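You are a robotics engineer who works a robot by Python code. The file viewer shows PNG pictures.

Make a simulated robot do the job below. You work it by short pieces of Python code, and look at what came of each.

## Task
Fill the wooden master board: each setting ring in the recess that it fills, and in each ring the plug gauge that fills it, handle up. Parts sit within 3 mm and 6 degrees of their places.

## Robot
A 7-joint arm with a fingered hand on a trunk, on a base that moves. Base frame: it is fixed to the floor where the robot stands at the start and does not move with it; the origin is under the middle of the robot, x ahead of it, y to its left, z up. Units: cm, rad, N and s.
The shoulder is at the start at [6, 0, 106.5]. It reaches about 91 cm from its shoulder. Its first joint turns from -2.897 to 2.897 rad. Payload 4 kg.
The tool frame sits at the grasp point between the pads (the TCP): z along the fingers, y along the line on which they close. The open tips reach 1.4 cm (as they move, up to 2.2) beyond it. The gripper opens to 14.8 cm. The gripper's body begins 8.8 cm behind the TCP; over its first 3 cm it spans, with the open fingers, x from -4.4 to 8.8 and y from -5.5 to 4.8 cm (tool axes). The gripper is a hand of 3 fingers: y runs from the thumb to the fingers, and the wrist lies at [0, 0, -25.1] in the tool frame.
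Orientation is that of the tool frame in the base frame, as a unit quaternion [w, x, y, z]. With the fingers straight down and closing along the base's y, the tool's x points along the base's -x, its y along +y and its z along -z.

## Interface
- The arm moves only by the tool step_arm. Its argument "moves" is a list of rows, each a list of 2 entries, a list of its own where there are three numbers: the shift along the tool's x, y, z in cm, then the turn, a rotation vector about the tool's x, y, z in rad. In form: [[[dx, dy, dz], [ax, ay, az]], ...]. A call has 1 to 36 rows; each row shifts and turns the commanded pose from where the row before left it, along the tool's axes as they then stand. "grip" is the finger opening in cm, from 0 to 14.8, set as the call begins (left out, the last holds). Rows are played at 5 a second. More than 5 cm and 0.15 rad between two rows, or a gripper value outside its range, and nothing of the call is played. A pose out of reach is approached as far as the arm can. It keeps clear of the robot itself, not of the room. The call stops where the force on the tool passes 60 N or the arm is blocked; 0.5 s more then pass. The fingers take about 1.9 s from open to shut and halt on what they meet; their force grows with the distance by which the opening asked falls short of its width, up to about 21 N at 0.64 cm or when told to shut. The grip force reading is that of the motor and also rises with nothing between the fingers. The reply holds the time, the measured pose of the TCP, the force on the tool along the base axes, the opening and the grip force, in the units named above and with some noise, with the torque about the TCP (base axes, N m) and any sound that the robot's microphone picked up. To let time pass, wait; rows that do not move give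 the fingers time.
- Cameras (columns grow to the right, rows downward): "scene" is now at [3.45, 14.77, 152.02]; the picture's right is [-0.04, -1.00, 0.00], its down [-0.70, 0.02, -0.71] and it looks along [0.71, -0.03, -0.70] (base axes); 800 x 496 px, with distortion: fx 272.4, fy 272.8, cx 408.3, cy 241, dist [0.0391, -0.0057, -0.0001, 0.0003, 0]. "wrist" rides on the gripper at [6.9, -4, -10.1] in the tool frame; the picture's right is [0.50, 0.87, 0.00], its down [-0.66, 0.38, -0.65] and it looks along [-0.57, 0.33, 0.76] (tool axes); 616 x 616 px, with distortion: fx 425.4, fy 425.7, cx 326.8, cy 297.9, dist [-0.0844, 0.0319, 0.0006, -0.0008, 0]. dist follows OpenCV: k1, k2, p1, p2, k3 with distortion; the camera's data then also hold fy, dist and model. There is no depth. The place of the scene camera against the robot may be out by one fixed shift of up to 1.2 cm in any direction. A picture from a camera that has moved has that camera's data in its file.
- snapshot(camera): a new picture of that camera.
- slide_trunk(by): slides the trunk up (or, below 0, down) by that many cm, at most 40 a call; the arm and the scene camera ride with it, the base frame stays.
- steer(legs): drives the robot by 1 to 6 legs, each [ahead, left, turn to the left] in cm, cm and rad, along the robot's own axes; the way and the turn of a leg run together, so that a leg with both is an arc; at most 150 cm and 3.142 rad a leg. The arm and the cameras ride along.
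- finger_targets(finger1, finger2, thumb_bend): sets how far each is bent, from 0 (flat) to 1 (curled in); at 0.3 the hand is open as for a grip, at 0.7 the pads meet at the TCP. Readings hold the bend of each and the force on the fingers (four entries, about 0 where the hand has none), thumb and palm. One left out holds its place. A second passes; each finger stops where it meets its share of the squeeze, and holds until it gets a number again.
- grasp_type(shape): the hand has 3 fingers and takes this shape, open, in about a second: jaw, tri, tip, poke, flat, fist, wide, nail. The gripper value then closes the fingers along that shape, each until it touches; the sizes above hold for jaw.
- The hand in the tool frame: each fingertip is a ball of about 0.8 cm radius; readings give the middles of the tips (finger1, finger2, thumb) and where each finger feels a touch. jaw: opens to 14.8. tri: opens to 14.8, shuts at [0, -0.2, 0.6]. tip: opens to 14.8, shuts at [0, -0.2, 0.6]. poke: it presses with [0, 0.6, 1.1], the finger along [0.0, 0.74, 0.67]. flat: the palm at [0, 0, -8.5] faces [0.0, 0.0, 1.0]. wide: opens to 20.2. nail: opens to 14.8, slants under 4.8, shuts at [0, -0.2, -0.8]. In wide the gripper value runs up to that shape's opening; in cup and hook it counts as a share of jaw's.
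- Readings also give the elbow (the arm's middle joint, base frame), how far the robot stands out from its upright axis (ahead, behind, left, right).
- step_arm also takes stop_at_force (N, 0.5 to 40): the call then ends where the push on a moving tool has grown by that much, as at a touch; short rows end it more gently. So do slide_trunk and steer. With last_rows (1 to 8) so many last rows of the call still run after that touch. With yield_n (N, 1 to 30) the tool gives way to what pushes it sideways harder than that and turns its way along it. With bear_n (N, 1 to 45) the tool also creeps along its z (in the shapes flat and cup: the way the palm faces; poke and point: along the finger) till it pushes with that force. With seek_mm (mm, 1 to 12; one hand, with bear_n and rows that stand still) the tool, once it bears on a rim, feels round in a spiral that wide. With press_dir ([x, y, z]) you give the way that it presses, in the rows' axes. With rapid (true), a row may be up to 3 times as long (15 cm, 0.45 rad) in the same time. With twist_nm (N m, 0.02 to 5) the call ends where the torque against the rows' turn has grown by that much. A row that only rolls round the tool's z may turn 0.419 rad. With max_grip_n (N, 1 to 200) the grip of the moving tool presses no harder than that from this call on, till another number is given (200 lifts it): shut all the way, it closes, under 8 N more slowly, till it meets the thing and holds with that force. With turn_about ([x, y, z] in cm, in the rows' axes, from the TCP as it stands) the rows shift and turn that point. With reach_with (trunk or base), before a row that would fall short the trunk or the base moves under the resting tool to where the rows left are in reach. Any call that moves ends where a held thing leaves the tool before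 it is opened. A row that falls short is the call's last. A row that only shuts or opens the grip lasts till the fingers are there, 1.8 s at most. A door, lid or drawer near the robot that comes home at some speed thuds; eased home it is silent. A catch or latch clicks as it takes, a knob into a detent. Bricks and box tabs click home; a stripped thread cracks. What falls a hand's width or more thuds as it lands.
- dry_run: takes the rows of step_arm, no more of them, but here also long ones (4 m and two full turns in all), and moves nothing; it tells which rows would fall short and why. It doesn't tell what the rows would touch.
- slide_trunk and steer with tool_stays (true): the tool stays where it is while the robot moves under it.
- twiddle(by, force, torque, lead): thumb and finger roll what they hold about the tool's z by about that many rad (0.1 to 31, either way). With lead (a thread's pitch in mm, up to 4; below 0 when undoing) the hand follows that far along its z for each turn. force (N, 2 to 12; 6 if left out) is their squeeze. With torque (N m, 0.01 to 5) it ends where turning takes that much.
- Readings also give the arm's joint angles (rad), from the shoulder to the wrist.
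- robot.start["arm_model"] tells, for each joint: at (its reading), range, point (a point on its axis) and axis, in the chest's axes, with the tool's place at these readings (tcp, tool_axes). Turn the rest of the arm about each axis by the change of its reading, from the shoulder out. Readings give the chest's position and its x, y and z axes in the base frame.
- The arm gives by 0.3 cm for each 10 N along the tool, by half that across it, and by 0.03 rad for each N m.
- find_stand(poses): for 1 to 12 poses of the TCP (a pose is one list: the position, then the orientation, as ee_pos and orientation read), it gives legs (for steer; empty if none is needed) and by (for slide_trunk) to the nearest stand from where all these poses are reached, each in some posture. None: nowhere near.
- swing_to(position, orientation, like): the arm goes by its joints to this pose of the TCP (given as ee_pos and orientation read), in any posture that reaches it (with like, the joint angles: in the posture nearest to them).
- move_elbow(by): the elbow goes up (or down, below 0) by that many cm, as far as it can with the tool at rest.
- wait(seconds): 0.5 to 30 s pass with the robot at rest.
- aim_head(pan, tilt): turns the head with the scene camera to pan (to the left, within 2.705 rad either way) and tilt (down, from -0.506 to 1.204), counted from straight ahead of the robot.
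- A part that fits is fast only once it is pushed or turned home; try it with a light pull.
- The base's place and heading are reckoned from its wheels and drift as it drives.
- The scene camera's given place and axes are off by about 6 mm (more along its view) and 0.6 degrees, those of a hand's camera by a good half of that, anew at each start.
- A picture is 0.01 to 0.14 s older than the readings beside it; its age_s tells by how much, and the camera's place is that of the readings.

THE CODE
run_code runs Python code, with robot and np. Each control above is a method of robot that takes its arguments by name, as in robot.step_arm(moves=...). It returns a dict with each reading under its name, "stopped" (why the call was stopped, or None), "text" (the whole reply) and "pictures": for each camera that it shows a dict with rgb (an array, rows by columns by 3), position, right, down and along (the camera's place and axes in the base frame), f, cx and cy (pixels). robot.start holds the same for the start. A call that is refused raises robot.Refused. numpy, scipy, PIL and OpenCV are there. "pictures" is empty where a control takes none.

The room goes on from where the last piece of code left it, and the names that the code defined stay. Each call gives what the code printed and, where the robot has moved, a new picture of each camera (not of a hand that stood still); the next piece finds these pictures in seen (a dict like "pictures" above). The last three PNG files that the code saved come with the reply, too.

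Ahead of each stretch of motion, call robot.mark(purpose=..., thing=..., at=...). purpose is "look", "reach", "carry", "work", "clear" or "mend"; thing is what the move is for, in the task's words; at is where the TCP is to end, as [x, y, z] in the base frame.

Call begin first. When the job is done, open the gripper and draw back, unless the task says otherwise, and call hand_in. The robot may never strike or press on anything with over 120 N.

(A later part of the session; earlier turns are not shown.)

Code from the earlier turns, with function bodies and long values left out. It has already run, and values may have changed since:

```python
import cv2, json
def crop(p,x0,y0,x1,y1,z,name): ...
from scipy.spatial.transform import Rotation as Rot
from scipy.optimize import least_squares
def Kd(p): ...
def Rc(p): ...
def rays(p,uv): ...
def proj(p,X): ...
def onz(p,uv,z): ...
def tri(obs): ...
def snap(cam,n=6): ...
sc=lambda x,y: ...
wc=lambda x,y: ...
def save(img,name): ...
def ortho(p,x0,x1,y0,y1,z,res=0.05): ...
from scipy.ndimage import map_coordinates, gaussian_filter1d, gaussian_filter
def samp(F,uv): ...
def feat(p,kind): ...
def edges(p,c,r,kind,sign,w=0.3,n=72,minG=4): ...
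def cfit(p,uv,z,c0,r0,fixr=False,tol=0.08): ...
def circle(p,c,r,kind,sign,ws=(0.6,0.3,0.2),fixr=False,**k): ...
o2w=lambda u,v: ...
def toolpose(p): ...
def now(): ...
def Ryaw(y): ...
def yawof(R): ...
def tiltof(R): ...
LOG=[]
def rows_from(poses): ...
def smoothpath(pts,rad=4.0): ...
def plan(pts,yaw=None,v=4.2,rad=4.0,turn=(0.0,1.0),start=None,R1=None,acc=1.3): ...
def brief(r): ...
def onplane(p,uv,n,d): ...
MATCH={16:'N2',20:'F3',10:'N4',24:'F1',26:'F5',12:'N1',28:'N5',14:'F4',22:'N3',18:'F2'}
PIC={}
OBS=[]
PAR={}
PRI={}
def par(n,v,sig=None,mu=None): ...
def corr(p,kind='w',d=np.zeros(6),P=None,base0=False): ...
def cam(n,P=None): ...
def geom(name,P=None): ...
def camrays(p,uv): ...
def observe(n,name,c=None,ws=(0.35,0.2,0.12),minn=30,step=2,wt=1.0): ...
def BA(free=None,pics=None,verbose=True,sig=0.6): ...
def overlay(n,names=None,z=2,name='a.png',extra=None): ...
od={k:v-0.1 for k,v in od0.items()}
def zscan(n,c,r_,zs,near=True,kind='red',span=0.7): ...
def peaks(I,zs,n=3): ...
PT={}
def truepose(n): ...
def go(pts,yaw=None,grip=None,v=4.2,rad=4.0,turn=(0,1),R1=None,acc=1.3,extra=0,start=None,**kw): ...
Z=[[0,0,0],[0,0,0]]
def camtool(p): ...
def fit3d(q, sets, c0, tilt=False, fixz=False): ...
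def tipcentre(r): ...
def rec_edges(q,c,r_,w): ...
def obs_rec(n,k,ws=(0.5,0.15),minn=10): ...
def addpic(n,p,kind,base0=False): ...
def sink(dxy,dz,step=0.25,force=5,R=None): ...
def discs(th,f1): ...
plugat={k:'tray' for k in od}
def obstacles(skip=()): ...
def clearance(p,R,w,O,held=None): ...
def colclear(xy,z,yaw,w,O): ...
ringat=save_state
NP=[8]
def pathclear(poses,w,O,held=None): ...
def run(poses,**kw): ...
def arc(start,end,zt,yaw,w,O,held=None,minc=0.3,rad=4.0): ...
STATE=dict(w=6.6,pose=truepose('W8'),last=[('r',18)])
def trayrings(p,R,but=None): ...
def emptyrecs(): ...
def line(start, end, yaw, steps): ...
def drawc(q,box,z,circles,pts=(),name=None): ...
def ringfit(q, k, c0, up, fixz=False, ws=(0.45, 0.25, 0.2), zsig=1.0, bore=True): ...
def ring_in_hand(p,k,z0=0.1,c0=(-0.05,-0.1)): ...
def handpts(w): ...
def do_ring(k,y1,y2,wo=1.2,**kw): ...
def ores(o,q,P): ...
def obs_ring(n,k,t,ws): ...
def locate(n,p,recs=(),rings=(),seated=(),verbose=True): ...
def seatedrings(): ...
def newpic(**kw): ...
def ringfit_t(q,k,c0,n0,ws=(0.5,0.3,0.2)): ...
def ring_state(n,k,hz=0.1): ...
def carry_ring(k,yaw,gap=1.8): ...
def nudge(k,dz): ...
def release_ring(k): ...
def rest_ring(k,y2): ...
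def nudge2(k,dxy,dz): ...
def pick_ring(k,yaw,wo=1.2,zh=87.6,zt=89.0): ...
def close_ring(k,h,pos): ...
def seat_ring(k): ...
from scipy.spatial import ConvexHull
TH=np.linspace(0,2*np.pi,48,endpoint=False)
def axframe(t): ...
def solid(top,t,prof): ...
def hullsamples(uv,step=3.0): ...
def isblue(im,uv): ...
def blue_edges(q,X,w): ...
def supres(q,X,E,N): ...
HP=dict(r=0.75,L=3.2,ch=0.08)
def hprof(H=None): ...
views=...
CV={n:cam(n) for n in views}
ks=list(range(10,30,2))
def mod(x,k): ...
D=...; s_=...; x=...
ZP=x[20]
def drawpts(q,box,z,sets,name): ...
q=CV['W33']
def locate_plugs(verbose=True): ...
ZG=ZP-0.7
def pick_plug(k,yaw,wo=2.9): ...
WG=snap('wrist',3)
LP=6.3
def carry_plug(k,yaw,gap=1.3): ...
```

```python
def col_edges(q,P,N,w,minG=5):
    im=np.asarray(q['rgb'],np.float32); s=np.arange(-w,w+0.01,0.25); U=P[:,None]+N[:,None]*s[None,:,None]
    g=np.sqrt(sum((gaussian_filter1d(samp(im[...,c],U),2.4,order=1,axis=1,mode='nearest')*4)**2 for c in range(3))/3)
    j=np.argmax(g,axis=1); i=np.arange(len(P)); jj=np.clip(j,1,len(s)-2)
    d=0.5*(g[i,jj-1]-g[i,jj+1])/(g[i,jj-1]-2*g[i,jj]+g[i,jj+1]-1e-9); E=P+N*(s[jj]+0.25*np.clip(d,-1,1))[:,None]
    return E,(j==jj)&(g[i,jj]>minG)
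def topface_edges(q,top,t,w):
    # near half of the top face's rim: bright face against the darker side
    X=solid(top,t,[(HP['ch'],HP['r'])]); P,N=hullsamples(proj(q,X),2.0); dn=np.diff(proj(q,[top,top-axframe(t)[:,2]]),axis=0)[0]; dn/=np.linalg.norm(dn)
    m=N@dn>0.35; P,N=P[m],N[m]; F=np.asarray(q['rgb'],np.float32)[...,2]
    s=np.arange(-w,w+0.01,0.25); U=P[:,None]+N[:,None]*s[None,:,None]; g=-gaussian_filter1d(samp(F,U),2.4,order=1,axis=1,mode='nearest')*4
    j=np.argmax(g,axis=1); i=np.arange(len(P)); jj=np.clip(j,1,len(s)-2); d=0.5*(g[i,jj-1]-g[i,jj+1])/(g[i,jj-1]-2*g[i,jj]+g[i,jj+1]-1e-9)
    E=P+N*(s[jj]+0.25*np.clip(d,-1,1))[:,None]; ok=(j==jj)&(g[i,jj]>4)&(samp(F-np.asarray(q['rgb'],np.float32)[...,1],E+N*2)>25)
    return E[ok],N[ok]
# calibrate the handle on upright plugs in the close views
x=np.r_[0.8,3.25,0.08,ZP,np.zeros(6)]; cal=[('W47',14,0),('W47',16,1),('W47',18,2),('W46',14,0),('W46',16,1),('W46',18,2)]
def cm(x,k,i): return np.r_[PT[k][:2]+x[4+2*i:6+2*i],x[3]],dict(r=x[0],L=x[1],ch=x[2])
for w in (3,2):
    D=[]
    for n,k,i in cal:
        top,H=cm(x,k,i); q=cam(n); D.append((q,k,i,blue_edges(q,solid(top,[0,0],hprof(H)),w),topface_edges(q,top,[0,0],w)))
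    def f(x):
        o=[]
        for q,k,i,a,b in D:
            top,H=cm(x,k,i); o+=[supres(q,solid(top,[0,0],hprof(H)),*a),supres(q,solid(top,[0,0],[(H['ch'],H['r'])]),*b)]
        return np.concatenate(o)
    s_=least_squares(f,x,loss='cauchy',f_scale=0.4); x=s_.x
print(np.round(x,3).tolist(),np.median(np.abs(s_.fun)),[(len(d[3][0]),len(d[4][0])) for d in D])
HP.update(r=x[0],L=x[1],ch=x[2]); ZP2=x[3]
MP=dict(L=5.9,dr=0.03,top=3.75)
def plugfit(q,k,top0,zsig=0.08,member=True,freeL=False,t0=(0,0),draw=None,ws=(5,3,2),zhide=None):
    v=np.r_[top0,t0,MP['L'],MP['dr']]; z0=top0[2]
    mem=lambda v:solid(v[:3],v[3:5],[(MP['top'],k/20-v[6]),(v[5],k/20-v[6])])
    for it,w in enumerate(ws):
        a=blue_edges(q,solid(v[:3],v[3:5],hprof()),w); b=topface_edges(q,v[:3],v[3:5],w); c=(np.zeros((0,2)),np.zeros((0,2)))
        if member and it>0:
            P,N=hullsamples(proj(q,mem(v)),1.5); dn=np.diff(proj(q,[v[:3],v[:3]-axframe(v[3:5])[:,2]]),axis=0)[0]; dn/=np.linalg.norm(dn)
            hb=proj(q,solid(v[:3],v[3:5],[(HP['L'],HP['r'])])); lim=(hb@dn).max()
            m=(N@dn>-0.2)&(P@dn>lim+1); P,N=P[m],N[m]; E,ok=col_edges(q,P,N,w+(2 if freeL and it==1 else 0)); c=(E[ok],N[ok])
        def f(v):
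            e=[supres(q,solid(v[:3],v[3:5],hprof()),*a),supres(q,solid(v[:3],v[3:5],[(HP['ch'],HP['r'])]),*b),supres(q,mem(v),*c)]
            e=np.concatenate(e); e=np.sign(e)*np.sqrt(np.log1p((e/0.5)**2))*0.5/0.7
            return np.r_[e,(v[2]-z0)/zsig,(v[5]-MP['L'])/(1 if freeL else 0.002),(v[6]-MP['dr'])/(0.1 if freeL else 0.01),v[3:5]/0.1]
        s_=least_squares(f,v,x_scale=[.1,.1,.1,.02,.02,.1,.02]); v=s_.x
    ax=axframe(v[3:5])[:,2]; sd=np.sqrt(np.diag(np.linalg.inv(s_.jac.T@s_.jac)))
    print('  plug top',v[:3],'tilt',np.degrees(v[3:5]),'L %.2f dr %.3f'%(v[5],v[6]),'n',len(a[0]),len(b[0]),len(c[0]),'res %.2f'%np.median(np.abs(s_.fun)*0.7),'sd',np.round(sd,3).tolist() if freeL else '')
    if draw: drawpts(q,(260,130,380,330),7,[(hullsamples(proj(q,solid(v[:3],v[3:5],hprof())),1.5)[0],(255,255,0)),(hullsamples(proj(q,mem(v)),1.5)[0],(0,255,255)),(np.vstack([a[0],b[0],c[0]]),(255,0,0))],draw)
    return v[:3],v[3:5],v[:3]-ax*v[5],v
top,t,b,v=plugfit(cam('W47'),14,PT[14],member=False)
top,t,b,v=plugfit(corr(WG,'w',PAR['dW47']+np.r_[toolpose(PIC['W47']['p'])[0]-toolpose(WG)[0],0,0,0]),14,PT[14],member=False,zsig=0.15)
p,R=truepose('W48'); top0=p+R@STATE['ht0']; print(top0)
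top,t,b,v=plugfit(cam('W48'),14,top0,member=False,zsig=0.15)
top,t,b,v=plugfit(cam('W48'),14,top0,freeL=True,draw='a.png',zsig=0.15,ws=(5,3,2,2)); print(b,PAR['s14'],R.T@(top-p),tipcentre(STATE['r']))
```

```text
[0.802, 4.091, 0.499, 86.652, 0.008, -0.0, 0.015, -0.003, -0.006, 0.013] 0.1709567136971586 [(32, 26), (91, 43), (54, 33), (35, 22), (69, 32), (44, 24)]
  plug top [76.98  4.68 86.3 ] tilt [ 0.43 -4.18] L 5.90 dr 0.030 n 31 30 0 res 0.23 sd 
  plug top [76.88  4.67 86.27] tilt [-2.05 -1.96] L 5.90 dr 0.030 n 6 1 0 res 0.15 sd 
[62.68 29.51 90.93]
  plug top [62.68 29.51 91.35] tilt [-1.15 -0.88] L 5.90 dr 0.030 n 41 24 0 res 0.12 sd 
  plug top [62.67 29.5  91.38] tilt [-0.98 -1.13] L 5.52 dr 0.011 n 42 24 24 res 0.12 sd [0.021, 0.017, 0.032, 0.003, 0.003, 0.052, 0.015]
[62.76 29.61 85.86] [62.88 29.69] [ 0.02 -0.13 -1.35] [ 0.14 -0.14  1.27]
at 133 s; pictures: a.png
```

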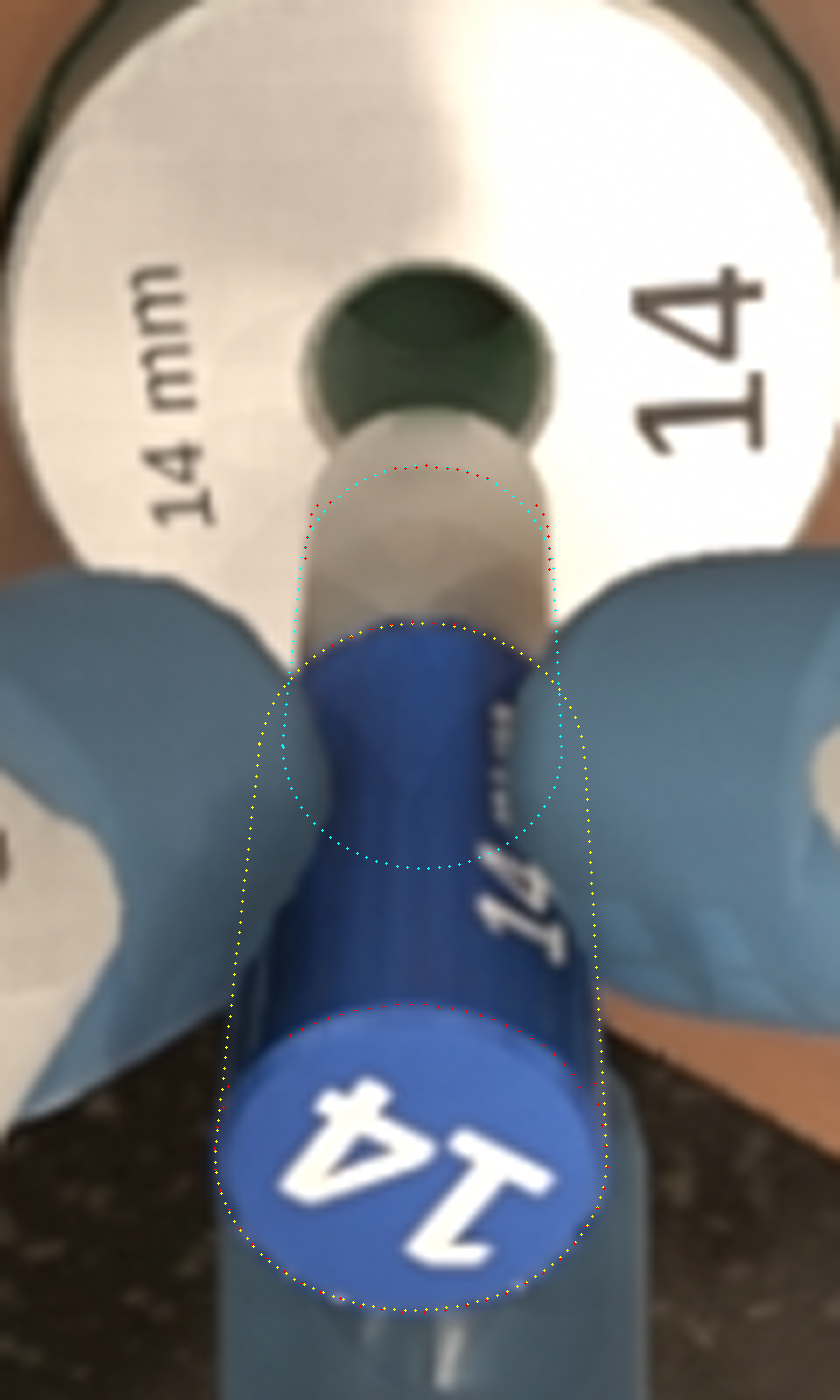

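```python
HP.update(r=0.802,L=3.252,ch=0.08); ZP=86.235
for k in PT: PT[k][2]=ZP
MP.update(L=5.9,dr=0.01)
top,t,b,v=plugfit(cam('W47'),14,PT[14],member=False)
top,t,b,v=plugfit(corr(WG,'w',PAR['dW47']+np.r_[toolpose(PIC['W47']['p'])[0]-toolpose(WG)[0],0,0,0]),14,PT[14],member=False,zsig=0.15)
p,R=truepose('W48'); top0=p+R@STATE['ht0']; print(top0)
top,t,b,v=plugfit(cam('W48'),14,top0,member=False,zsig=0.15)
top,t,b,v=plugfit(cam('W48'),14,top0,freeL=True,draw='a.png',zsig=0.15,ws=(5,3,2,2)); print(b,PAR['s14'],R.T@(top-p),tipcentre(STATE['r']))
print(ringfit(cam('W48'),14,np.r_[PAR['s14'],PAR['zs']],1,fixz=True))
```

```text
plug top [76.74  4.57 86.19] tilt [-0.28 -0.19] L 5.90 dr 0.010 n 32 28 0 res 0.10 sd 
  plug top [76.83  4.66 86.18] tilt [-0.64 -0.75] L 5.90 dr 0.010 n 31 21 0 res 0.11 sd 
[62.68 29.51 90.93]
  plug top [62.67 29.5  90.97] tilt [-1.08 -1.06] L 5.90 dr 0.010 n 42 24 0 res 0.11 sd 
  plug top [62.66 29.5  90.98] tilt [-1.02 -1.17] L 5.86 dr 0.032 n 42 24 51 res 0.10 sd [0.02, 0.016, 0.031, 0.003, 0.002, 0.047, 0.006]
[62.77 29.62 85.11] [62.88 29.69] [ 0.02 -0.13 -0.95] [ 0.14 -0.14  1.27]
(array([62.88, 29.68, 83.01]), 0.012385632183479878, 102, 131)
at 133 s; pictures: a.png
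```

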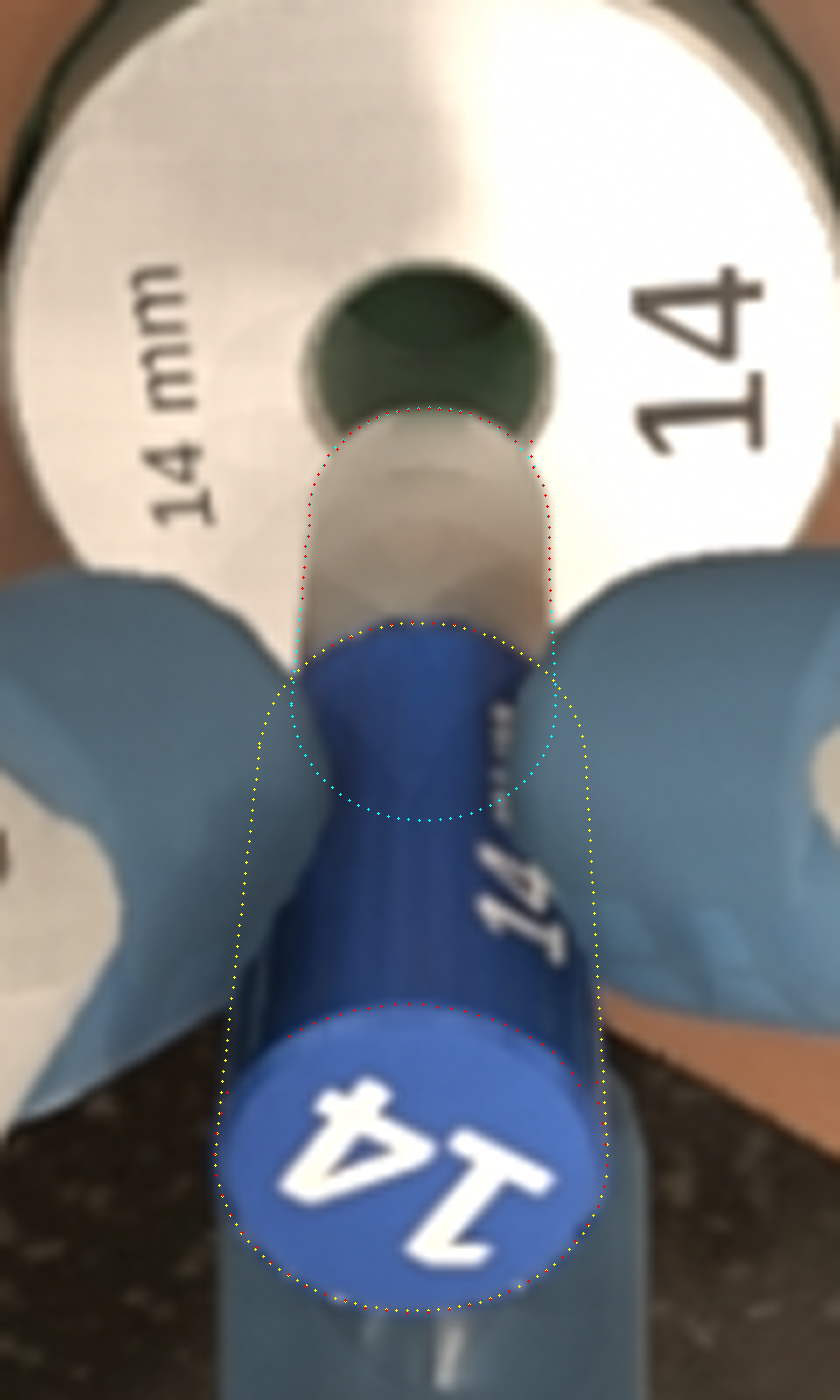

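```python
MP.update(L=5.86,dr=0.03); LP=6.0
def aim_plug(k,n,draw='a.png',ht=None):
    p,R=truepose(n); q=cam(n)
    top,t,b,v=plugfit(q,k,p+R@(STATE['ht0']-[0,0,0.05] if ht is None else ht),zsig=0.1,draw=draw,ws=(6,3,2))
    f=ringfit(q,k,np.r_[PAR['s%d'%k],PAR['zs']],1,fixz=True,ws=(0.25,0.2)); hole=f[0][:2] if f and f[2]>60 else PAR['s%d'%k]
    print('  end',b,'bore',hole,'map',PAR['s%d'%k],'off',b[:2]-hole,'top in hand',R.T@(top-p))
    STATE.update(pose=(p,R),hb=R.T@(b-p),ht=R.T@(top-p),ax=R.T@axframe(t)[:,2],hole=hole,n=n)
    return top,t,b
def insert_plug(k,zend=81.15,gain=0.85,force=7):
    p,R=STATE['pose']; hb=STATE['hb']; b0=p+R@hb; ax=R@STATE['ax']
    rv=np.cross(ax,[0,0,1.])*gain; hole=STATE['hole']
    gap=b0[2]-83.35; zs_=[b0[2]]
    while zs_[-1]>zend+1e-6:
        z=zs_[-1]; st=0.5 if z>83.9 else 0.3 if z>82.7 else 0.45 if z>81.75 else 0.25; zs_.append(max(z-st,zend))
    poses=[]
    for z in zs_:
        w=np.clip((b0[2]-z)/max(gap-0.6,0.3),0,1); Ri=Rot.from_rotvec(rv*w).as_matrix()@R
        poses.append((np.r_[b0[:2]+(hole-b0[:2])*w,z]-Ri@hb,Ri))
    r=run(poses,stop_at_force=force); print('  torque',r['wrist_torque'],r['finger forces'])
    n,W,p,R=newpic(recs=emptyrecs())
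    top,t,b,v=plugfit(cam(n),k,p+R@STATE['ht'],member=False,zsig=0.15,ws=(6,3,2))
    print('  end',b,'off',b[:2]-hole,'top in hand',R.T@(top-p))
    STATE.update(pose=(p,R),hb=R.T@(b-p),ht=R.T@(top-p),ax=R.T@axframe(t)[:,2],n=n)
    return top,t,b
aim_plug(14,'W48'); top,t,b=insert_plug(14)
crop(PIC[STATE['n']]['p'],220,100,420,340,6,'a.png')
```

```text
plug top [62.66 29.5  90.98] tilt [-1.02 -1.17] L 5.86 dr 0.032 n 42 24 51 res 0.10 sd 
  end [62.77 29.62 85.12] bore [62.88 29.68] map [62.88 29.69] off [-0.11 -0.06] top in hand [ 0.02 -0.13 -0.95]
t 135.9 stop None | tcp [62.96 29.83 86.13] ee [62.74, 29.79, 86.05] yaw 0.179 tilt [-14.2 -20.4] | F [-0.6, 0.3, 0.9] grip 1.21 15.0
  torque [0.06, -0.01, 0.0] [14.1, 11.7, 0.1, 0.0, 15.5, 0.1]
  W49 true [62.89 29.79 86.13] yaw 10.3 tilt [-14.9 -20.3] rms 0.21 [('recF1', 10), ('so10', 30), ('si10', 24), ('so26', 47), ('si26', 24), ('so14', 26), ('si14', 15), ('so22', 24), ('si22', 11)]
  plug top [62.93 29.66 87.1 ] tilt [-0.16 -0.03] L 5.86 dr 0.030 n 36 22 0 res 0.08 sd 
  end [62.94 29.67 81.24] off [ 0.07 -0.01] top in hand [ 0.   -0.14 -0.96]
at 136 s; pictures: scene, wrist, a.png
```

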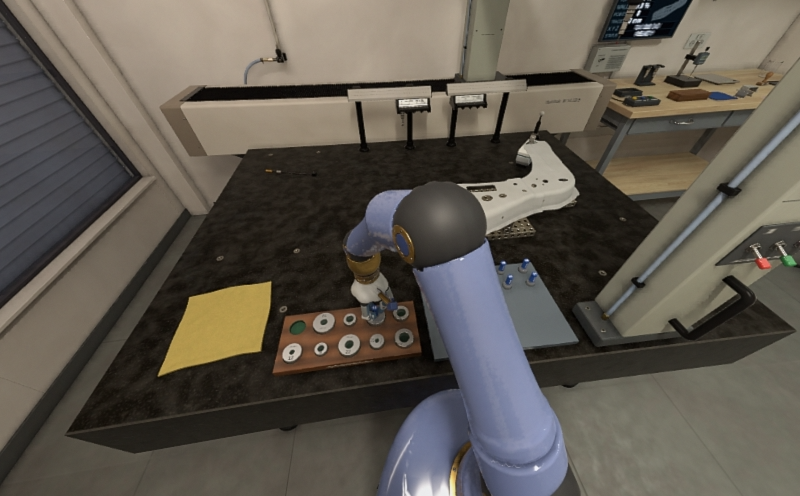

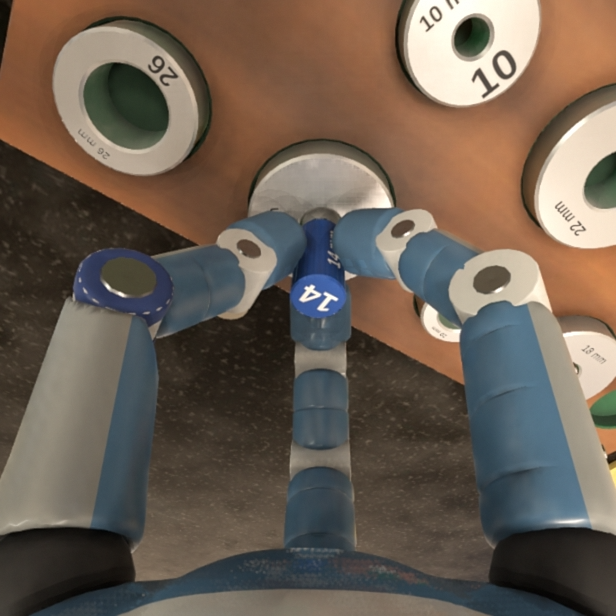

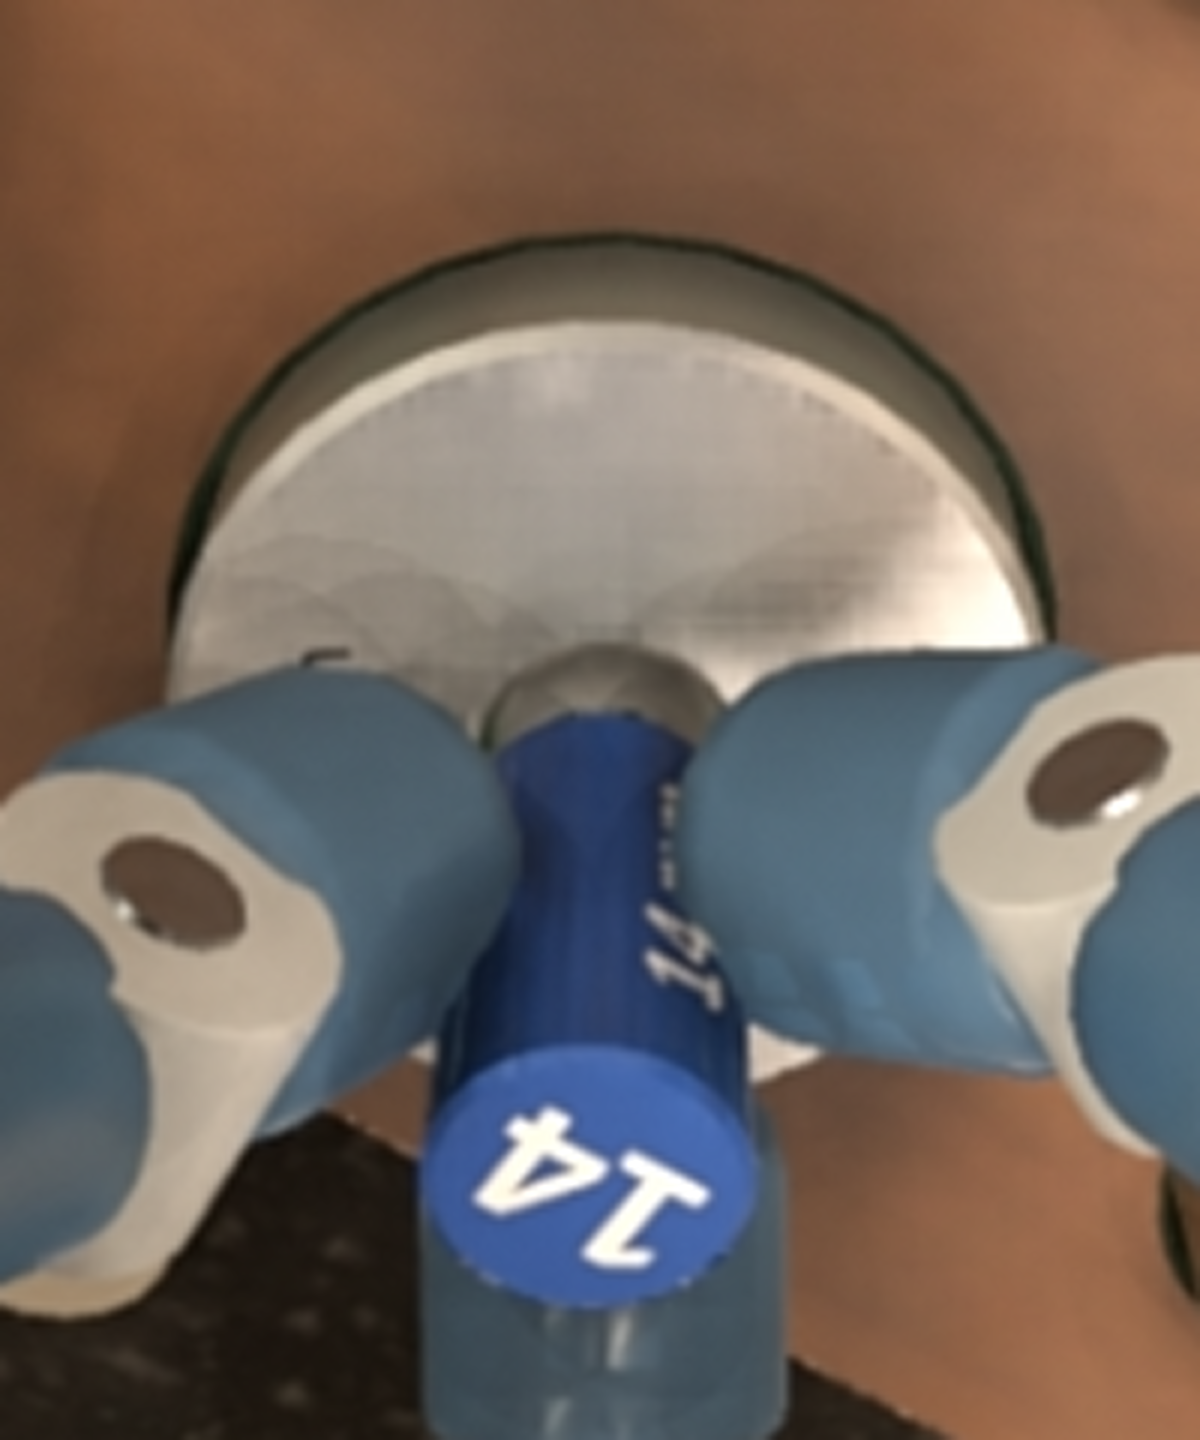

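```python
def release_plug(k):
    p,R=STATE['pose']
    robot.mark(purpose="clear",thing="plug gauge %d"%k,at=[*p[:2].round(1),91])
    r=robot.step_arm(moves=[Z],grip=2.9); brief(r)
    n,W,p,R=newpic(recs=emptyrecs())
    top,t,b,v=plugfit(cam(n),k,p+R@STATE['ht'],member=False,zsig=0.3,ws=(6,3,2))
    print('  top over board %.2f'%(top[2]-PAR['zb'][0]),'off recess',top[:2]-PAR[MATCH[k]])
    plugat[k]='board'; STATE.update(pose=(p,R),w=2.9,last=[('p',k)],n=n); TOPS[k]=top
    assert top[2]<87.3 and np.degrees(np.linalg.norm(t))<3
TOPS={}
release_plug(14)
```

```text
t 137.1 stop None | tcp [62.89 29.71 86.01] ee [62.76, 29.78, 85.98] yaw 0.181 tilt [-15.6 -20.3] | F [0.6, -0.1, 0.0] grip 2.98 0.1
  W50 true [62.88 29.77 86.06] yaw 10.3 tilt [-15.4 -20.1] rms 0.22 [('so20', 28), ('si20', 17), ('so10', 30), ('si10', 24), ('so26', 47), ('si26', 24), ('so14', 23), ('si14', 16), ('so22', 24), ('si22', 11)]
  plug top [62.92 29.69 87.08] tilt [-0.   -0.15] L 5.86 dr 0.030 n 42 25 0 res 0.12 sd 
  top over board 5.07 off recess [0.04 0.  ]
at 137 s; pictures: scene, wrist
```

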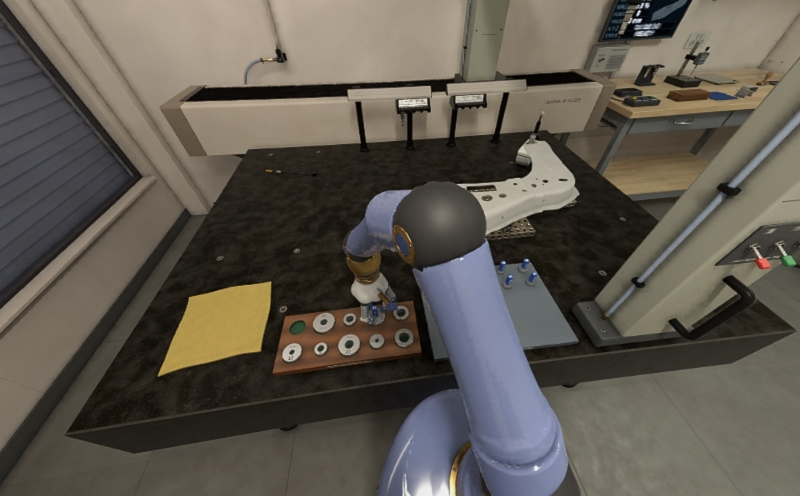

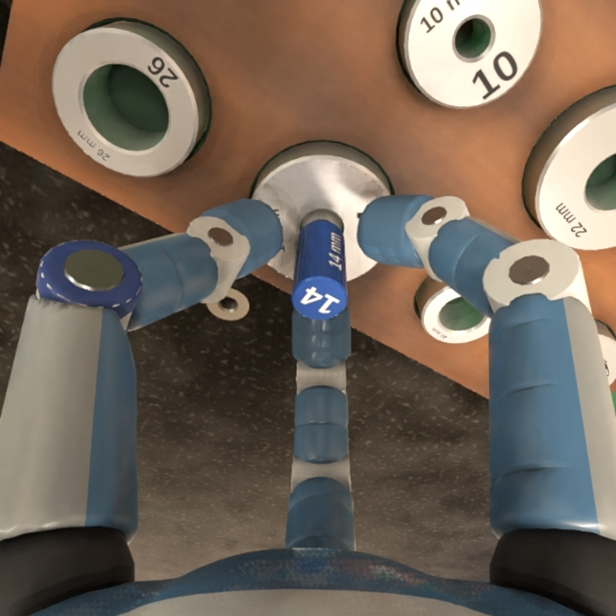

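```python
def pick_plug(k,yaw,wo=2.9):
    yaw=np.radians(yaw); xy=PT[k][:2]
    c=colclear(xy,ZG,yaw,wo,obstacles([('p',k)])); print('pick clearance',c); assert c[0]>0.3
    robot.mark(purpose="reach",thing="plug gauge %d"%k,at=[*xy.round(1),round(ZG,1)])
    poses=arc(STATE['pose'],np.r_[xy,89.3],91.5 if STATE['last'][0][0]=='p' else 90.5,yaw,STATE['w'],obstacles(STATE['last']),minc=0.6)
    c=pathclear(poses,STATE['w'],obstacles()); print('  with all',c); assert c[0]>0.05
    run(poses)
    n,W,p,R,Q=locate_plugs(); STATE.update(pose=(p,R),last=[],n=n)
    assert Q[k][0]>20 and Q[k][1]<0.6
    tgt=np.r_[xy-(Ryaw(yaw)@[-0.05,-0.08,0])[:2],ZG]
    run(plan([tgt],yaw,v=2.0,start=(p,R)),grip=wo)
    n,W,p,R,Q=locate_plugs(); h=R.T@(PT[k]-p); print('  handle top in hand',h); STATE.update(pose=(p,R),n=n,ht0=h)
    assert np.hypot(*h[:2])<0.4 and abs(h[2]+0.7)<0.45
    r=robot.step_arm(moves=[Z,Z],grip=0.2); brief(r); print('  ',r['finger forces'])
    assert abs(r['grip_width']-1.35)<0.35 and r['grasp_force']>8
    plugat[k]='hand'; STATE.update(w=1.6)
def finish_plug(k):
    top,t,b=aim_plug(k,STATE['n'])
    assert np.degrees(np.linalg.norm(t))<4 and np.linalg.norm(b[:2]-STATE['hole'])<0.7 and b[2]>83.9
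    top,t,b=insert_plug(k)
    if top[2]<87.5: release_plug(k)
    else: print('NOT IN')
def do_plug(k,y1,y2):
    pick_plug(k,y1); carry_plug(k,y2,gap=1.2); finish_plug(k)
for k in (16,): print([(y,colclear(PT[k][:2],ZG,np.radians(y),2.9,obstacles([('p',k)]))[0]) for y in range(-30,41,10)])
do_plug(16,10,10)
```

```text
[(-30, 0.57), (-20, 0.57), (-10, 0.6), (0, 0.67), (10, 0.8), (20, 0.65), (30, 0.42), (40, 0.42)]
pick clearance (0.8, 'r24')
  path rows 13 top 91.5 clear (1.63, 'r14')
  with all (0.28, 'p14')
t 140.3 stop None | tcp [77.32 -3.13 89.21] ee [77.24, -3.21, 89.24] yaw 0.176 tilt [-2.4 -2.3] | F [0.0, -0.5, -0.3] grip 2.98 0.1
  W51 true [77.28 -3.19 89.25] yaw 9.9 tilt [-4.4 -1.3] [(16, 48, 0.22), (20, 73, 0.17), (12, 61, 0.21), (18, 52, 0.11)]
t 141.4 stop None | tcp [77.26 -2.85 85.49] ee [77.19, -2.91, 85.52] yaw 0.175 tilt [2.7 8.2] | F [0.3, 0.0, -0.1] grip 2.92 0.1
  W52 true [77.23 -2.87 85.51] yaw 10.0 tilt [0.6 7. ] [(16, 38, 0.27), (20, 92, 0.09), (12, 76, 0.18), (18, 24, 0.19)]
  handle top in hand [-0.08 -0.18 -0.73]
t 142.7 stop None | tcp [77.25 -2.88 85.5 ] ee [77.18, -2.95, 85.54] yaw 0.175 tilt [3.3 7.5] | F [1.0, 0.6, 0.0] grip 1.23 20.8
   [17.8, 17.7, 0.0, 0.1, 18.6, 0.0]
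place clearance (1.82, 'r16')
  path rows 18 top 93.5 clear (0.94, 'p14')
t 146.8 stop None | tcp [54.24 43.42 89.72] ee [53.93, 43.24, 89.51] yaw 0.173 tilt [-0.4 -5.2] | F [-0.5, -0.1, -1.0] grip 1.24 21.0
   [18.3, 17.5, 0.0, 0.0, 18.9, 0.1] [[1.21, 0.83, 0.44], [-0.96, 0.59, 0.5], [0.06, -1.16, 0.49]]
  W53 true [54.14 43.38 89.62] yaw 10.0 tilt [-0.  -5.5] rms 0.20 [('recF1', 26), ('so16', 43), ('si16', 17), ('so20', 40), ('si20', 24), ('so22', 41), ('si22', 24)]
  plug top [54.11 43.48 90.42] tilt [-0.95  2.08] L 5.86 dr 0.031 n 44 22 59 res 0.12 sd 
  end [54.21 43.27 84.57] bore [54.19 43.37] map [54.19 43.38] off [ 0.03 -0.1 ] top in hand [ 0.01  0.11 -0.8 ]
t 149.1 stop None | tcp [54.17 43.24 86.36] ee [54.18, 43.21, 86.3] yaw 0.175 tilt [-12.9  28.1] | F [1.4, 0.4, 3.0] grip 1.26 21.1
  torque [0.05, -0.02, 0.01] [20.4, 18.4, 0.1, 0.0, 19.9, 0.0]
  W54 true [54.21 43.25 86.29] yaw 10.0 tilt [-13.9  27.1] rms 0.23 [('recF1', 27), ('so20', 31), ('si20', 16), ('so22', 47), ('si22', 24), ('so18', 33), ('si18', 24)]
  plug top [54.19 43.31 87.12] tilt [-0.28 -0.21] L 5.86 dr 0.030 n 40 22 0 res 0.11 sd 
  end [54.22 43.33 81.26] off [ 0.04 -0.05] top in hand [ 0.01  0.09 -0.82]
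t 150.2 stop None | tcp [54.34 43.29 86.12] ee [54.12, 43.17, 86.09] yaw 0.176 tilt [-12.5  27.1] | F [0.1, -0.6, 0.4] grip 3.03 0.1
  W55 true [54.2  43.24 86.13] yaw 10.0 tilt [-12.1  25.9] rms 0.27 [('recF1', 26), ('so16', 29), ('si16', 17), ('so12', 26), ('si12', 20), ('so22', 47), ('si22', 24), ('so18', 44), ('si18', 24)]
  plug top [54.19 43.36 87.09] tilt [ 0.05 -0.15] L 5.86 dr 0.030 n 45 24 0 res 0.10 sd 
  top over board 5.08 off recess [-0.05 -0.02]
at 150 s; pictures: scene, wrist, a.png
```

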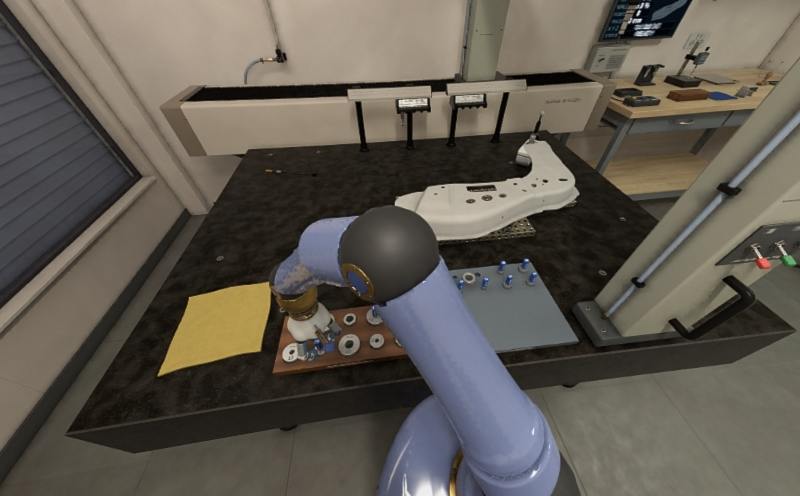

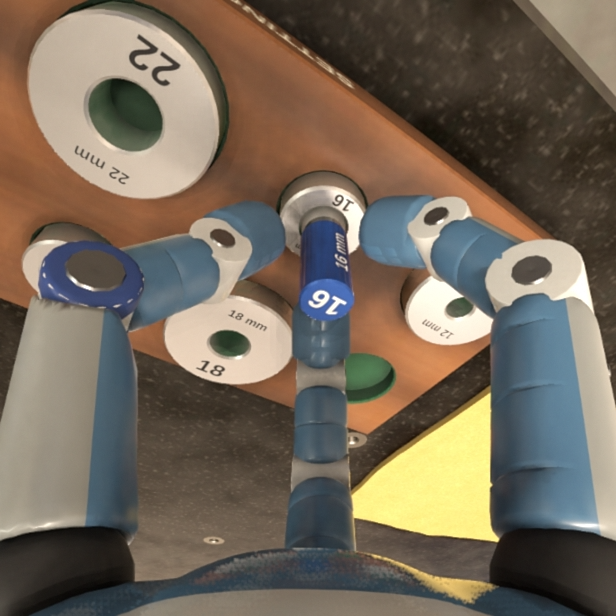

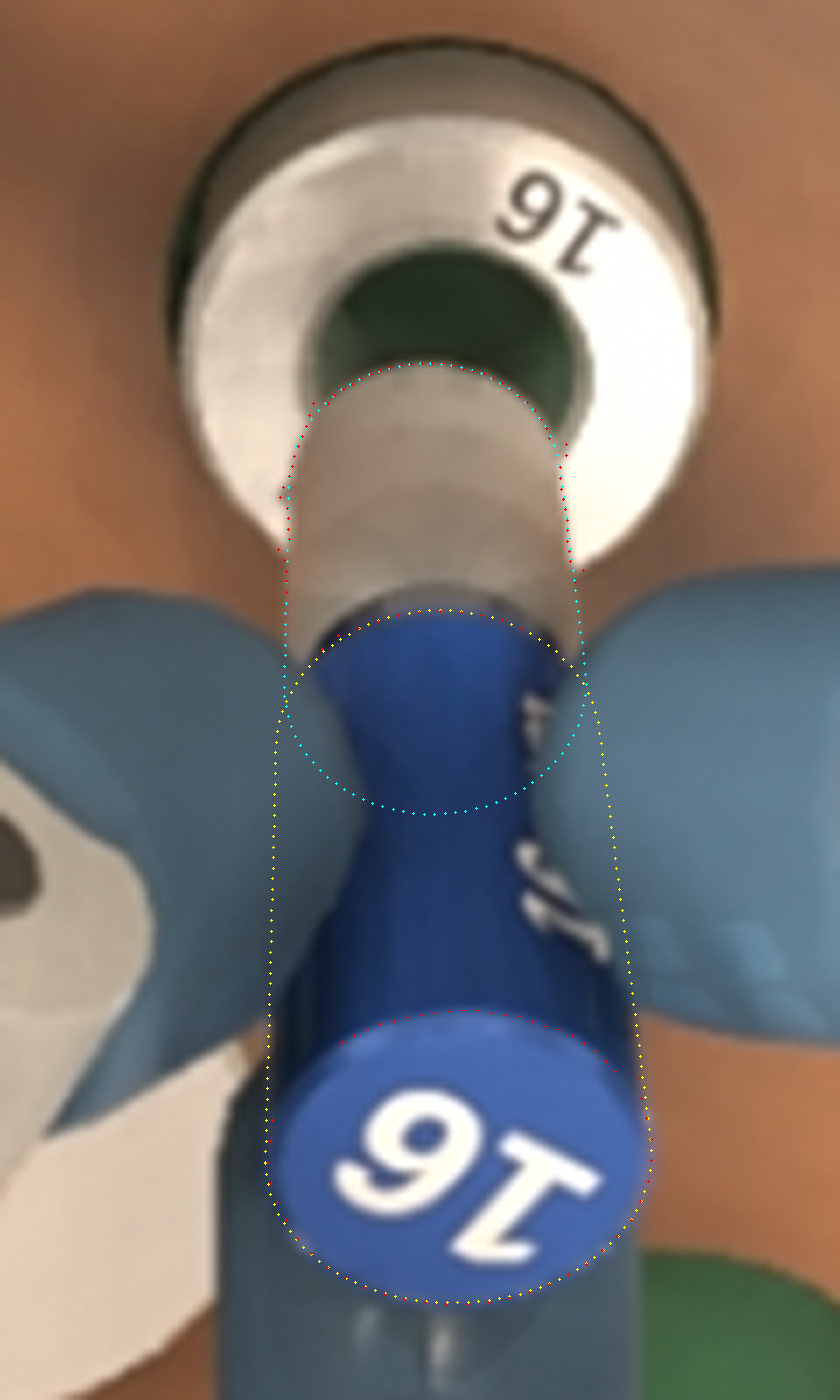

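```python
k=24; O=obstacles([('r',k)])
print('pick ',[(y,colclear(PAR['r%d'%k],83.6,np.radians(y),od[k]+1.1,O)[0]) for y in range(-60,61,10)])
print('place',[(y,colclear(PAR[MATCH[k]],83.6,np.radians(y),od[k]+0.7,O)[0]) for y in range(-60,61,10)])
for k in (22,18,12,10,26,20,24,28): print(k,[(y,colclear(PT[k][:2],ZG,np.radians(y),2.9,obstacles([('p',k),('r',24)]))[0]) for y in range(-30,41,10)])
print(LOG[-1][0]['joint angles'])
```

```text
pick  [(-60, 0.25), (-50, -0.59), (-40, -1.31), (-30, -1.21), (-20, -1.21), (-10, -1.46), (0, -0.7), (10, 0.13), (20, 0.89), (30, 1.53), (40, 1.73), (50, 1.04), (60, 0.25)]
place [(-60, 1.17), (-50, 1.64), (-40, 1.42), (-30, 0.9), (-20, 0.45), (-10, 0.13), (0, -0.04), (10, -0.04), (20, 0.13), (30, 0.45), (40, 0.65), (50, 0.83), (60, 1.17)]
22 [(-30, 0.43), (-20, 0.43), (-10, 0.67), (0, 1.07), (10, 1.59), (20, 2.14), (30, 2.69), (40, 2.67)]
18 [(-30, 2.85), (-20, 2.83), (-10, 2.43), (0, 2.22), (10, 2.22), (20, 2.44), (30, 2.85), (40, 2.85)]
12 [(-30, 2.85), (-20, 2.83), (-10, 2.43), (0, 2.21), (10, 2.21), (20, 2.43), (30, 2.84), (40, 2.83)]
10 [(-30, 2.69), (-20, 2.67), (-10, 2.13), (0, 1.58), (10, 1.06), (20, 0.66), (30, 0.43), (40, 0.43)]
26 [(-30, 0.42), (-20, 0.42), (-10, 0.65), (0, 1.06), (10, 1.57), (20, 2.12), (30, 2.66), (40, 2.67)]
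20 [(-30, 2.66), (-20, 2.67), (-10, 2.13), (0, 1.58), (10, 1.06), (20, 0.65), (30, 0.42), (40, 0.42)]
24 [(-30, 0.41), (-20, 0.41), (-10, 0.64), (0, 1.04), (10, 1.56), (20, 2.11), (30, 2.65), (40, 2.66)]
28 [(-30, 2.65), (-20, 2.66), (-10, 2.12), (0, 1.57), (10, 1.05), (20, 0.64), (30, 0.41), (40, 0.41)]
[-0.782, 0.59, 0.117, 1.815, -0.058, 0.731, -0.824]
at 150 s; pictures: none, as the robot has not moved
```

```python
_run=run
def run(poses,**kw):
    if len(poses)>9 and 'stop_at_force' not in kw:
        t=robot.dry_run(moves=rows_from(poses))['text']; assert t.startswith('every row'),t
    return _run(poses,**kw)
pick_ring(24,35,wo=1.2,zh=88.2,zt=91.5)
carry_ring(24,45)
if seat_ring(24): release_ring(24)
else: print('NOT IN')
```

```text
pick clearance (1.82, 'p18')
  path rows 16 top 91.5 clear (1.78, 'r16')
t 153.9 stop None | tcp [74.93  0.67 88.2 ] ee [74.93, 0.64, 88.07] yaw 0.617 tilt [-4.6  2.2] | F [0.0, -0.4, 0.1] grip 2.95 0.1
  W56 true [75.08  0.65 88.1 ] yaw 35.4 tilt [-4.6  2.1] rms 0.22 [('ro24', 42), ('ri24', 24)]
  ring seen at (array([74.84,  0.64, 83.3 ]), 0.008815054321924531, 155, 169) map [74.85  0.65]
t 155.0 stop None | tcp [74.8   0.74 83.66] ee [74.53, 0.65, 83.58] yaw 0.608 tilt [5.4 0.6] | F [-1.3, 0.3, -0.6] grip 5.24 0.0
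  ring in hand [-0.02 -0.04  0.39] e 0.007 173 181
t 156.4 stop None | tcp [74.81  0.74 83.61] ee [74.54, 0.64, 83.53] yaw 0.608 tilt [5.9 0.3] | F [0.2, 0.8, 0.2] grip 3.91 21.0
   [17.0, 17.0, 0.1, 0.0, 16.5, 0.1] [[1.81, 1.07, 0.51], [-1.71, 1.06, 0.55], [-0.05, -1.85, 0.49]]
place clearance (0.76, 'r12')
  path rows 17 top 89.5 clear (0.8, 'p18')
t 160.3 stop None | tcp [60.94 51.23 86.1 ] ee [60.82, 51.16, 86.04] yaw 0.785 tilt [-4.7 -1.6] | F [0.3, 0.2, -2.3] grip 3.96 21.2
   [16.7, 16.9, 0.0, 0.1, 16.1, 0.0]
  W57 true [60.98 51.12 86.13] yaw 45.0 tilt [-3.1 -0.3] rms 0.23 [('recF1', 28), ('so12', 44), ('si12', 24), ('so18', 25), ('si18', 13)]
  ring top-edge [61.   51.23 85.85] tilt [ 0.15 -0.24] e 0.005 in hand [-0.09  0.06  0.28] bottom off [0.01 0.03] depth -1.93
t 162.0 stop None | tcp [60.95 51.18 83.69] ee [60.76, 51.13, 83.68] yaw 0.784 tilt [-4.3 -2.5] | F [-0.5, -0.7, -1.8] grip 3.94 21.0
  W58 true [60.99 51.09 83.75] yaw 45.0 tilt [-3.4 -2.4] rms 0.31 [('so12', 18), ('si12', 24), ('so18', 26), ('si18', 15)]
  ring top-edge [61.   51.2  83.47] tilt [0.21 0.13] e 0.006 in hand [-0.09  0.07  0.28] bottom off [ 0.02 -0.01] depth 0.44
t 163.3 stop None | tcp [60.95 51.2  83.66] ee [60.76, 51.16, 83.65] yaw 0.784 tilt [-3.9 -1.7] | F [0.2, -0.1, 0.9] grip 4.72 0.1
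  W59 true [61.   51.1  83.69] yaw 45.0 tilt [-2.7 -1.7] rms 0.24 [('so12', 15), ('si12', 24), ('so18', 26), ('si18', 15)]
  ring top-edge [60.98 51.22 83.02] tilt [-0.25  0.12] e 0.005 in hand [-0.08  0.1   0.68] bottom off [0.01 0.01] depth 0.90
at 163 s; pictures: scene, wrist
```

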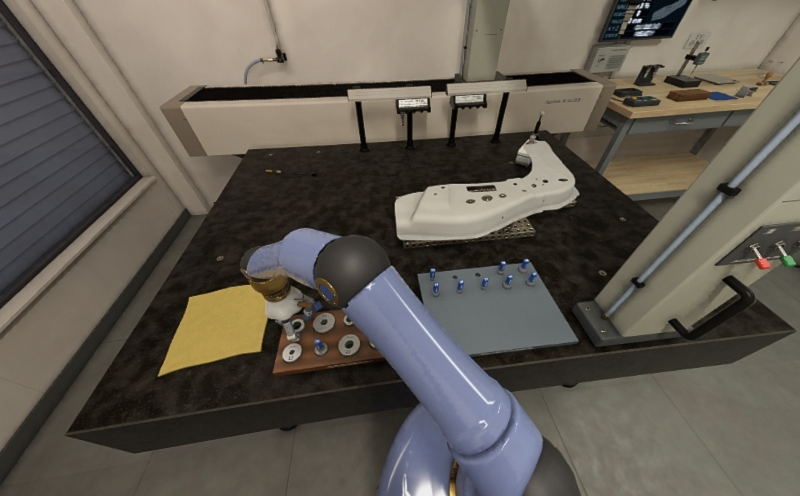

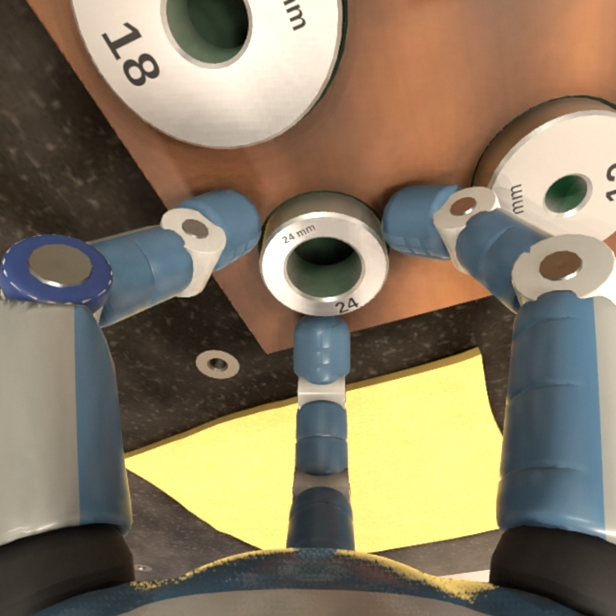

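```python
def obs_ring(n,k,t,ws):
    q=cam(n); c,r_,_=geom((t+'o',k)); bore=not(t=='s' and plugat[k]=='board')
    if (c-q['position'])@q['along']<5: return
    u=proj(q,c)[0]
    if not(-30<u[0]<646 and -30<u[1]<560): return
    f=ringfit(q,k,c,1,fixz=True,ws=ws,bore=bore)
    if f is None or f[2]<(70 if bore else 55) or np.linalg.norm(f[0]-c)>0.6: return
    for nm,r_,sg,nn,wt in ((t+'o',od[k]/2-0.03,-1,48,1),(t+'i',k/20+0.02,1,24,0.7))[:2 if bore else 1]:
        uv=edges(q,f[0],r_,'red',sg,0.18,n=nn)
        OBS[:]=[o for o in OBS if not(o['n']==n and o['name']==(nm,k))]
        if len(uv)<6: continue
        o=dict(n=n,name=(nm,k),uv=uv,rc=camrays(q,uv),s=np.linalg.norm(c-q['position'])/q['f']/wt,mix=True)
        P=dict(PAR); P[t+str(k)]=f[0][:2]; ok=np.abs(ores(o,q,P)*o['s'])<0.05
        if ok.sum()>=6: o['uv']=uv[ok]; o['rc']=o['rc'][ok]; OBS.append(o)
    return f
def seatedrings(): return [k for k in od if ringat[k]=='board']
PAR['s14']=TOPS[14][:2]-[0.01,0]
do_plug(24,18,18)
```

```text
pick clearance (2.0, 'p28')
  path rows 22 top 90.5 clear (0.9, 'r12')
  with all (0.01, 'r24')
Traceback (most recent call last):
  File "code56", line 19, in <module>
    do_plug(24,18,18)
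    ~~~~~~~^^^^^^^^^^
  File "code53", line 25, in do_plug
    pick_plug(k,y1); carry_plug(k,y2,gap=1.2); finish_plug(k)
    ~~~~~~~~~^^^^^^
  File "code53", line 7, in pick_plug
    c=pathclear(poses,STATE['w'],obstacles()); print('  with all',c); assert c[0]>0.05
                                                                             ^^^^^^^^^
AssertionError
at 163 s; pictures: none, as the robot has not moved
```

```python
def pick_plug(k,yaw,wo=2.9):
    yaw=np.radians(yaw); xy=PT[k][:2]
    c=colclear(xy,ZG,yaw,wo,obstacles([('p',k)])); print('pick clearance',c); assert c[0]>0.3
    robot.mark(purpose="reach",thing="plug gauge %d"%k,at=[*xy.round(1),round(ZG,1)])
    poses=arc(STATE['pose'],np.r_[xy,89.3],91.5 if STATE['last'][0][0]=='p' else 90.5,yaw,STATE['w'],obstacles(STATE['last']),minc=0.6)
    c=pathclear(poses,STATE['w'],obstacles()); print('  with all',c); assert c[0]>(0.05 if STATE['last'][0][0]=='p' else -0.1)
    run(poses)
    n,W,p,R,Q=locate_plugs(); STATE.update(pose=(p,R),last=[],n=n)
    assert Q[k][0]>20 and Q[k][1]<0.6
    tgt=np.r_[xy-(Ryaw(yaw)@[-0.03,-0.04,0])[:2],ZG]
    run(plan([tgt],yaw,v=2.0,start=(p,R)),grip=wo)
    n,W,p,R,Q=locate_plugs(); h=R.T@(PT[k]-p); print('  handle top in hand',h); STATE.update(pose=(p,R),n=n,ht0=h)
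    assert np.hypot(*h[:2])<0.4 and abs(h[2]+0.7)<0.45
    r=robot.step_arm(moves=[Z,Z],grip=0.2); brief(r); print('  ',r['finger forces'])
    assert abs(r['grip_width']-1.35)<0.35 and r['grasp_force']>8
    plugat[k]='hand'; STATE.update(w=1.6)
do_plug(24,18,18)
```

```text
pick clearance (2.0, 'p28')
  path rows 22 top 90.5 clear (0.9, 'r12')
  with all (0.01, 'r24')
t 168.3 stop None | tcp [ 72.96 -18.78  89.29] ee [72.74, -18.68, 89.18] yaw 0.316 tilt [5.8 2.8] | F [-0.2, 0.3, 0.3] grip 4.81 0.0
  W60 true [ 72.93 -18.74  89.24] yaw 18.1 tilt [3.9 3.5] [(20, 27, 0.19), (24, 45, 0.37), (26, 51, 0.3), (28, 64, 0.17)]
t 169.4 stop None | tcp [ 73.11 -18.65  85.7 ] ee [73.03, -18.73, 85.53] yaw 0.311 tilt [-2.2  0.5] | F [-0.5, 0.5, -0.5] grip 3.03 0.1
  W61 true [ 73.1  -18.72  85.63] yaw 17.7 tilt [-3.  -0.9] [(20, 37, 0.24), (24, 43, 0.22), (26, 42, 0.43), (28, 53, 0.17)]
  handle top in hand [-0.06  0.03 -0.6 ]
t 170.7 stop None | tcp [ 73.12 -18.64  85.68] ee [73.03, -18.72, 85.51] yaw 0.311 tilt [-1.5  0.3] | F [0.5, 0.6, -0.3] grip 2.01 20.8
   [15.6, 16.2, 0.0, 0.0, 16.1, 0.0]
Traceback (most recent call last):
  File "code57", line 18, in <module>
    do_plug(24,18,18)
    ~~~~~~~^^^^^^^^^^
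  File "code53", line 25, in do_plug
    pick_plug(k,y1); carry_plug(k,y2,gap=1.2); finish_plug(k)
    ~~~~~~~~~^^^^^^
  File "code57", line 16, in pick_plug
    assert abs(r['grip_width']-1.35)<0.35 and r['grasp_force']>8
           ^^^^^^^^^^^^^^^^^^^^^^^^^^^^^^^^^^^^^^^^^^^^^^^^^^^^^
AssertionError
at 171 s; pictures: scene, wrist
```

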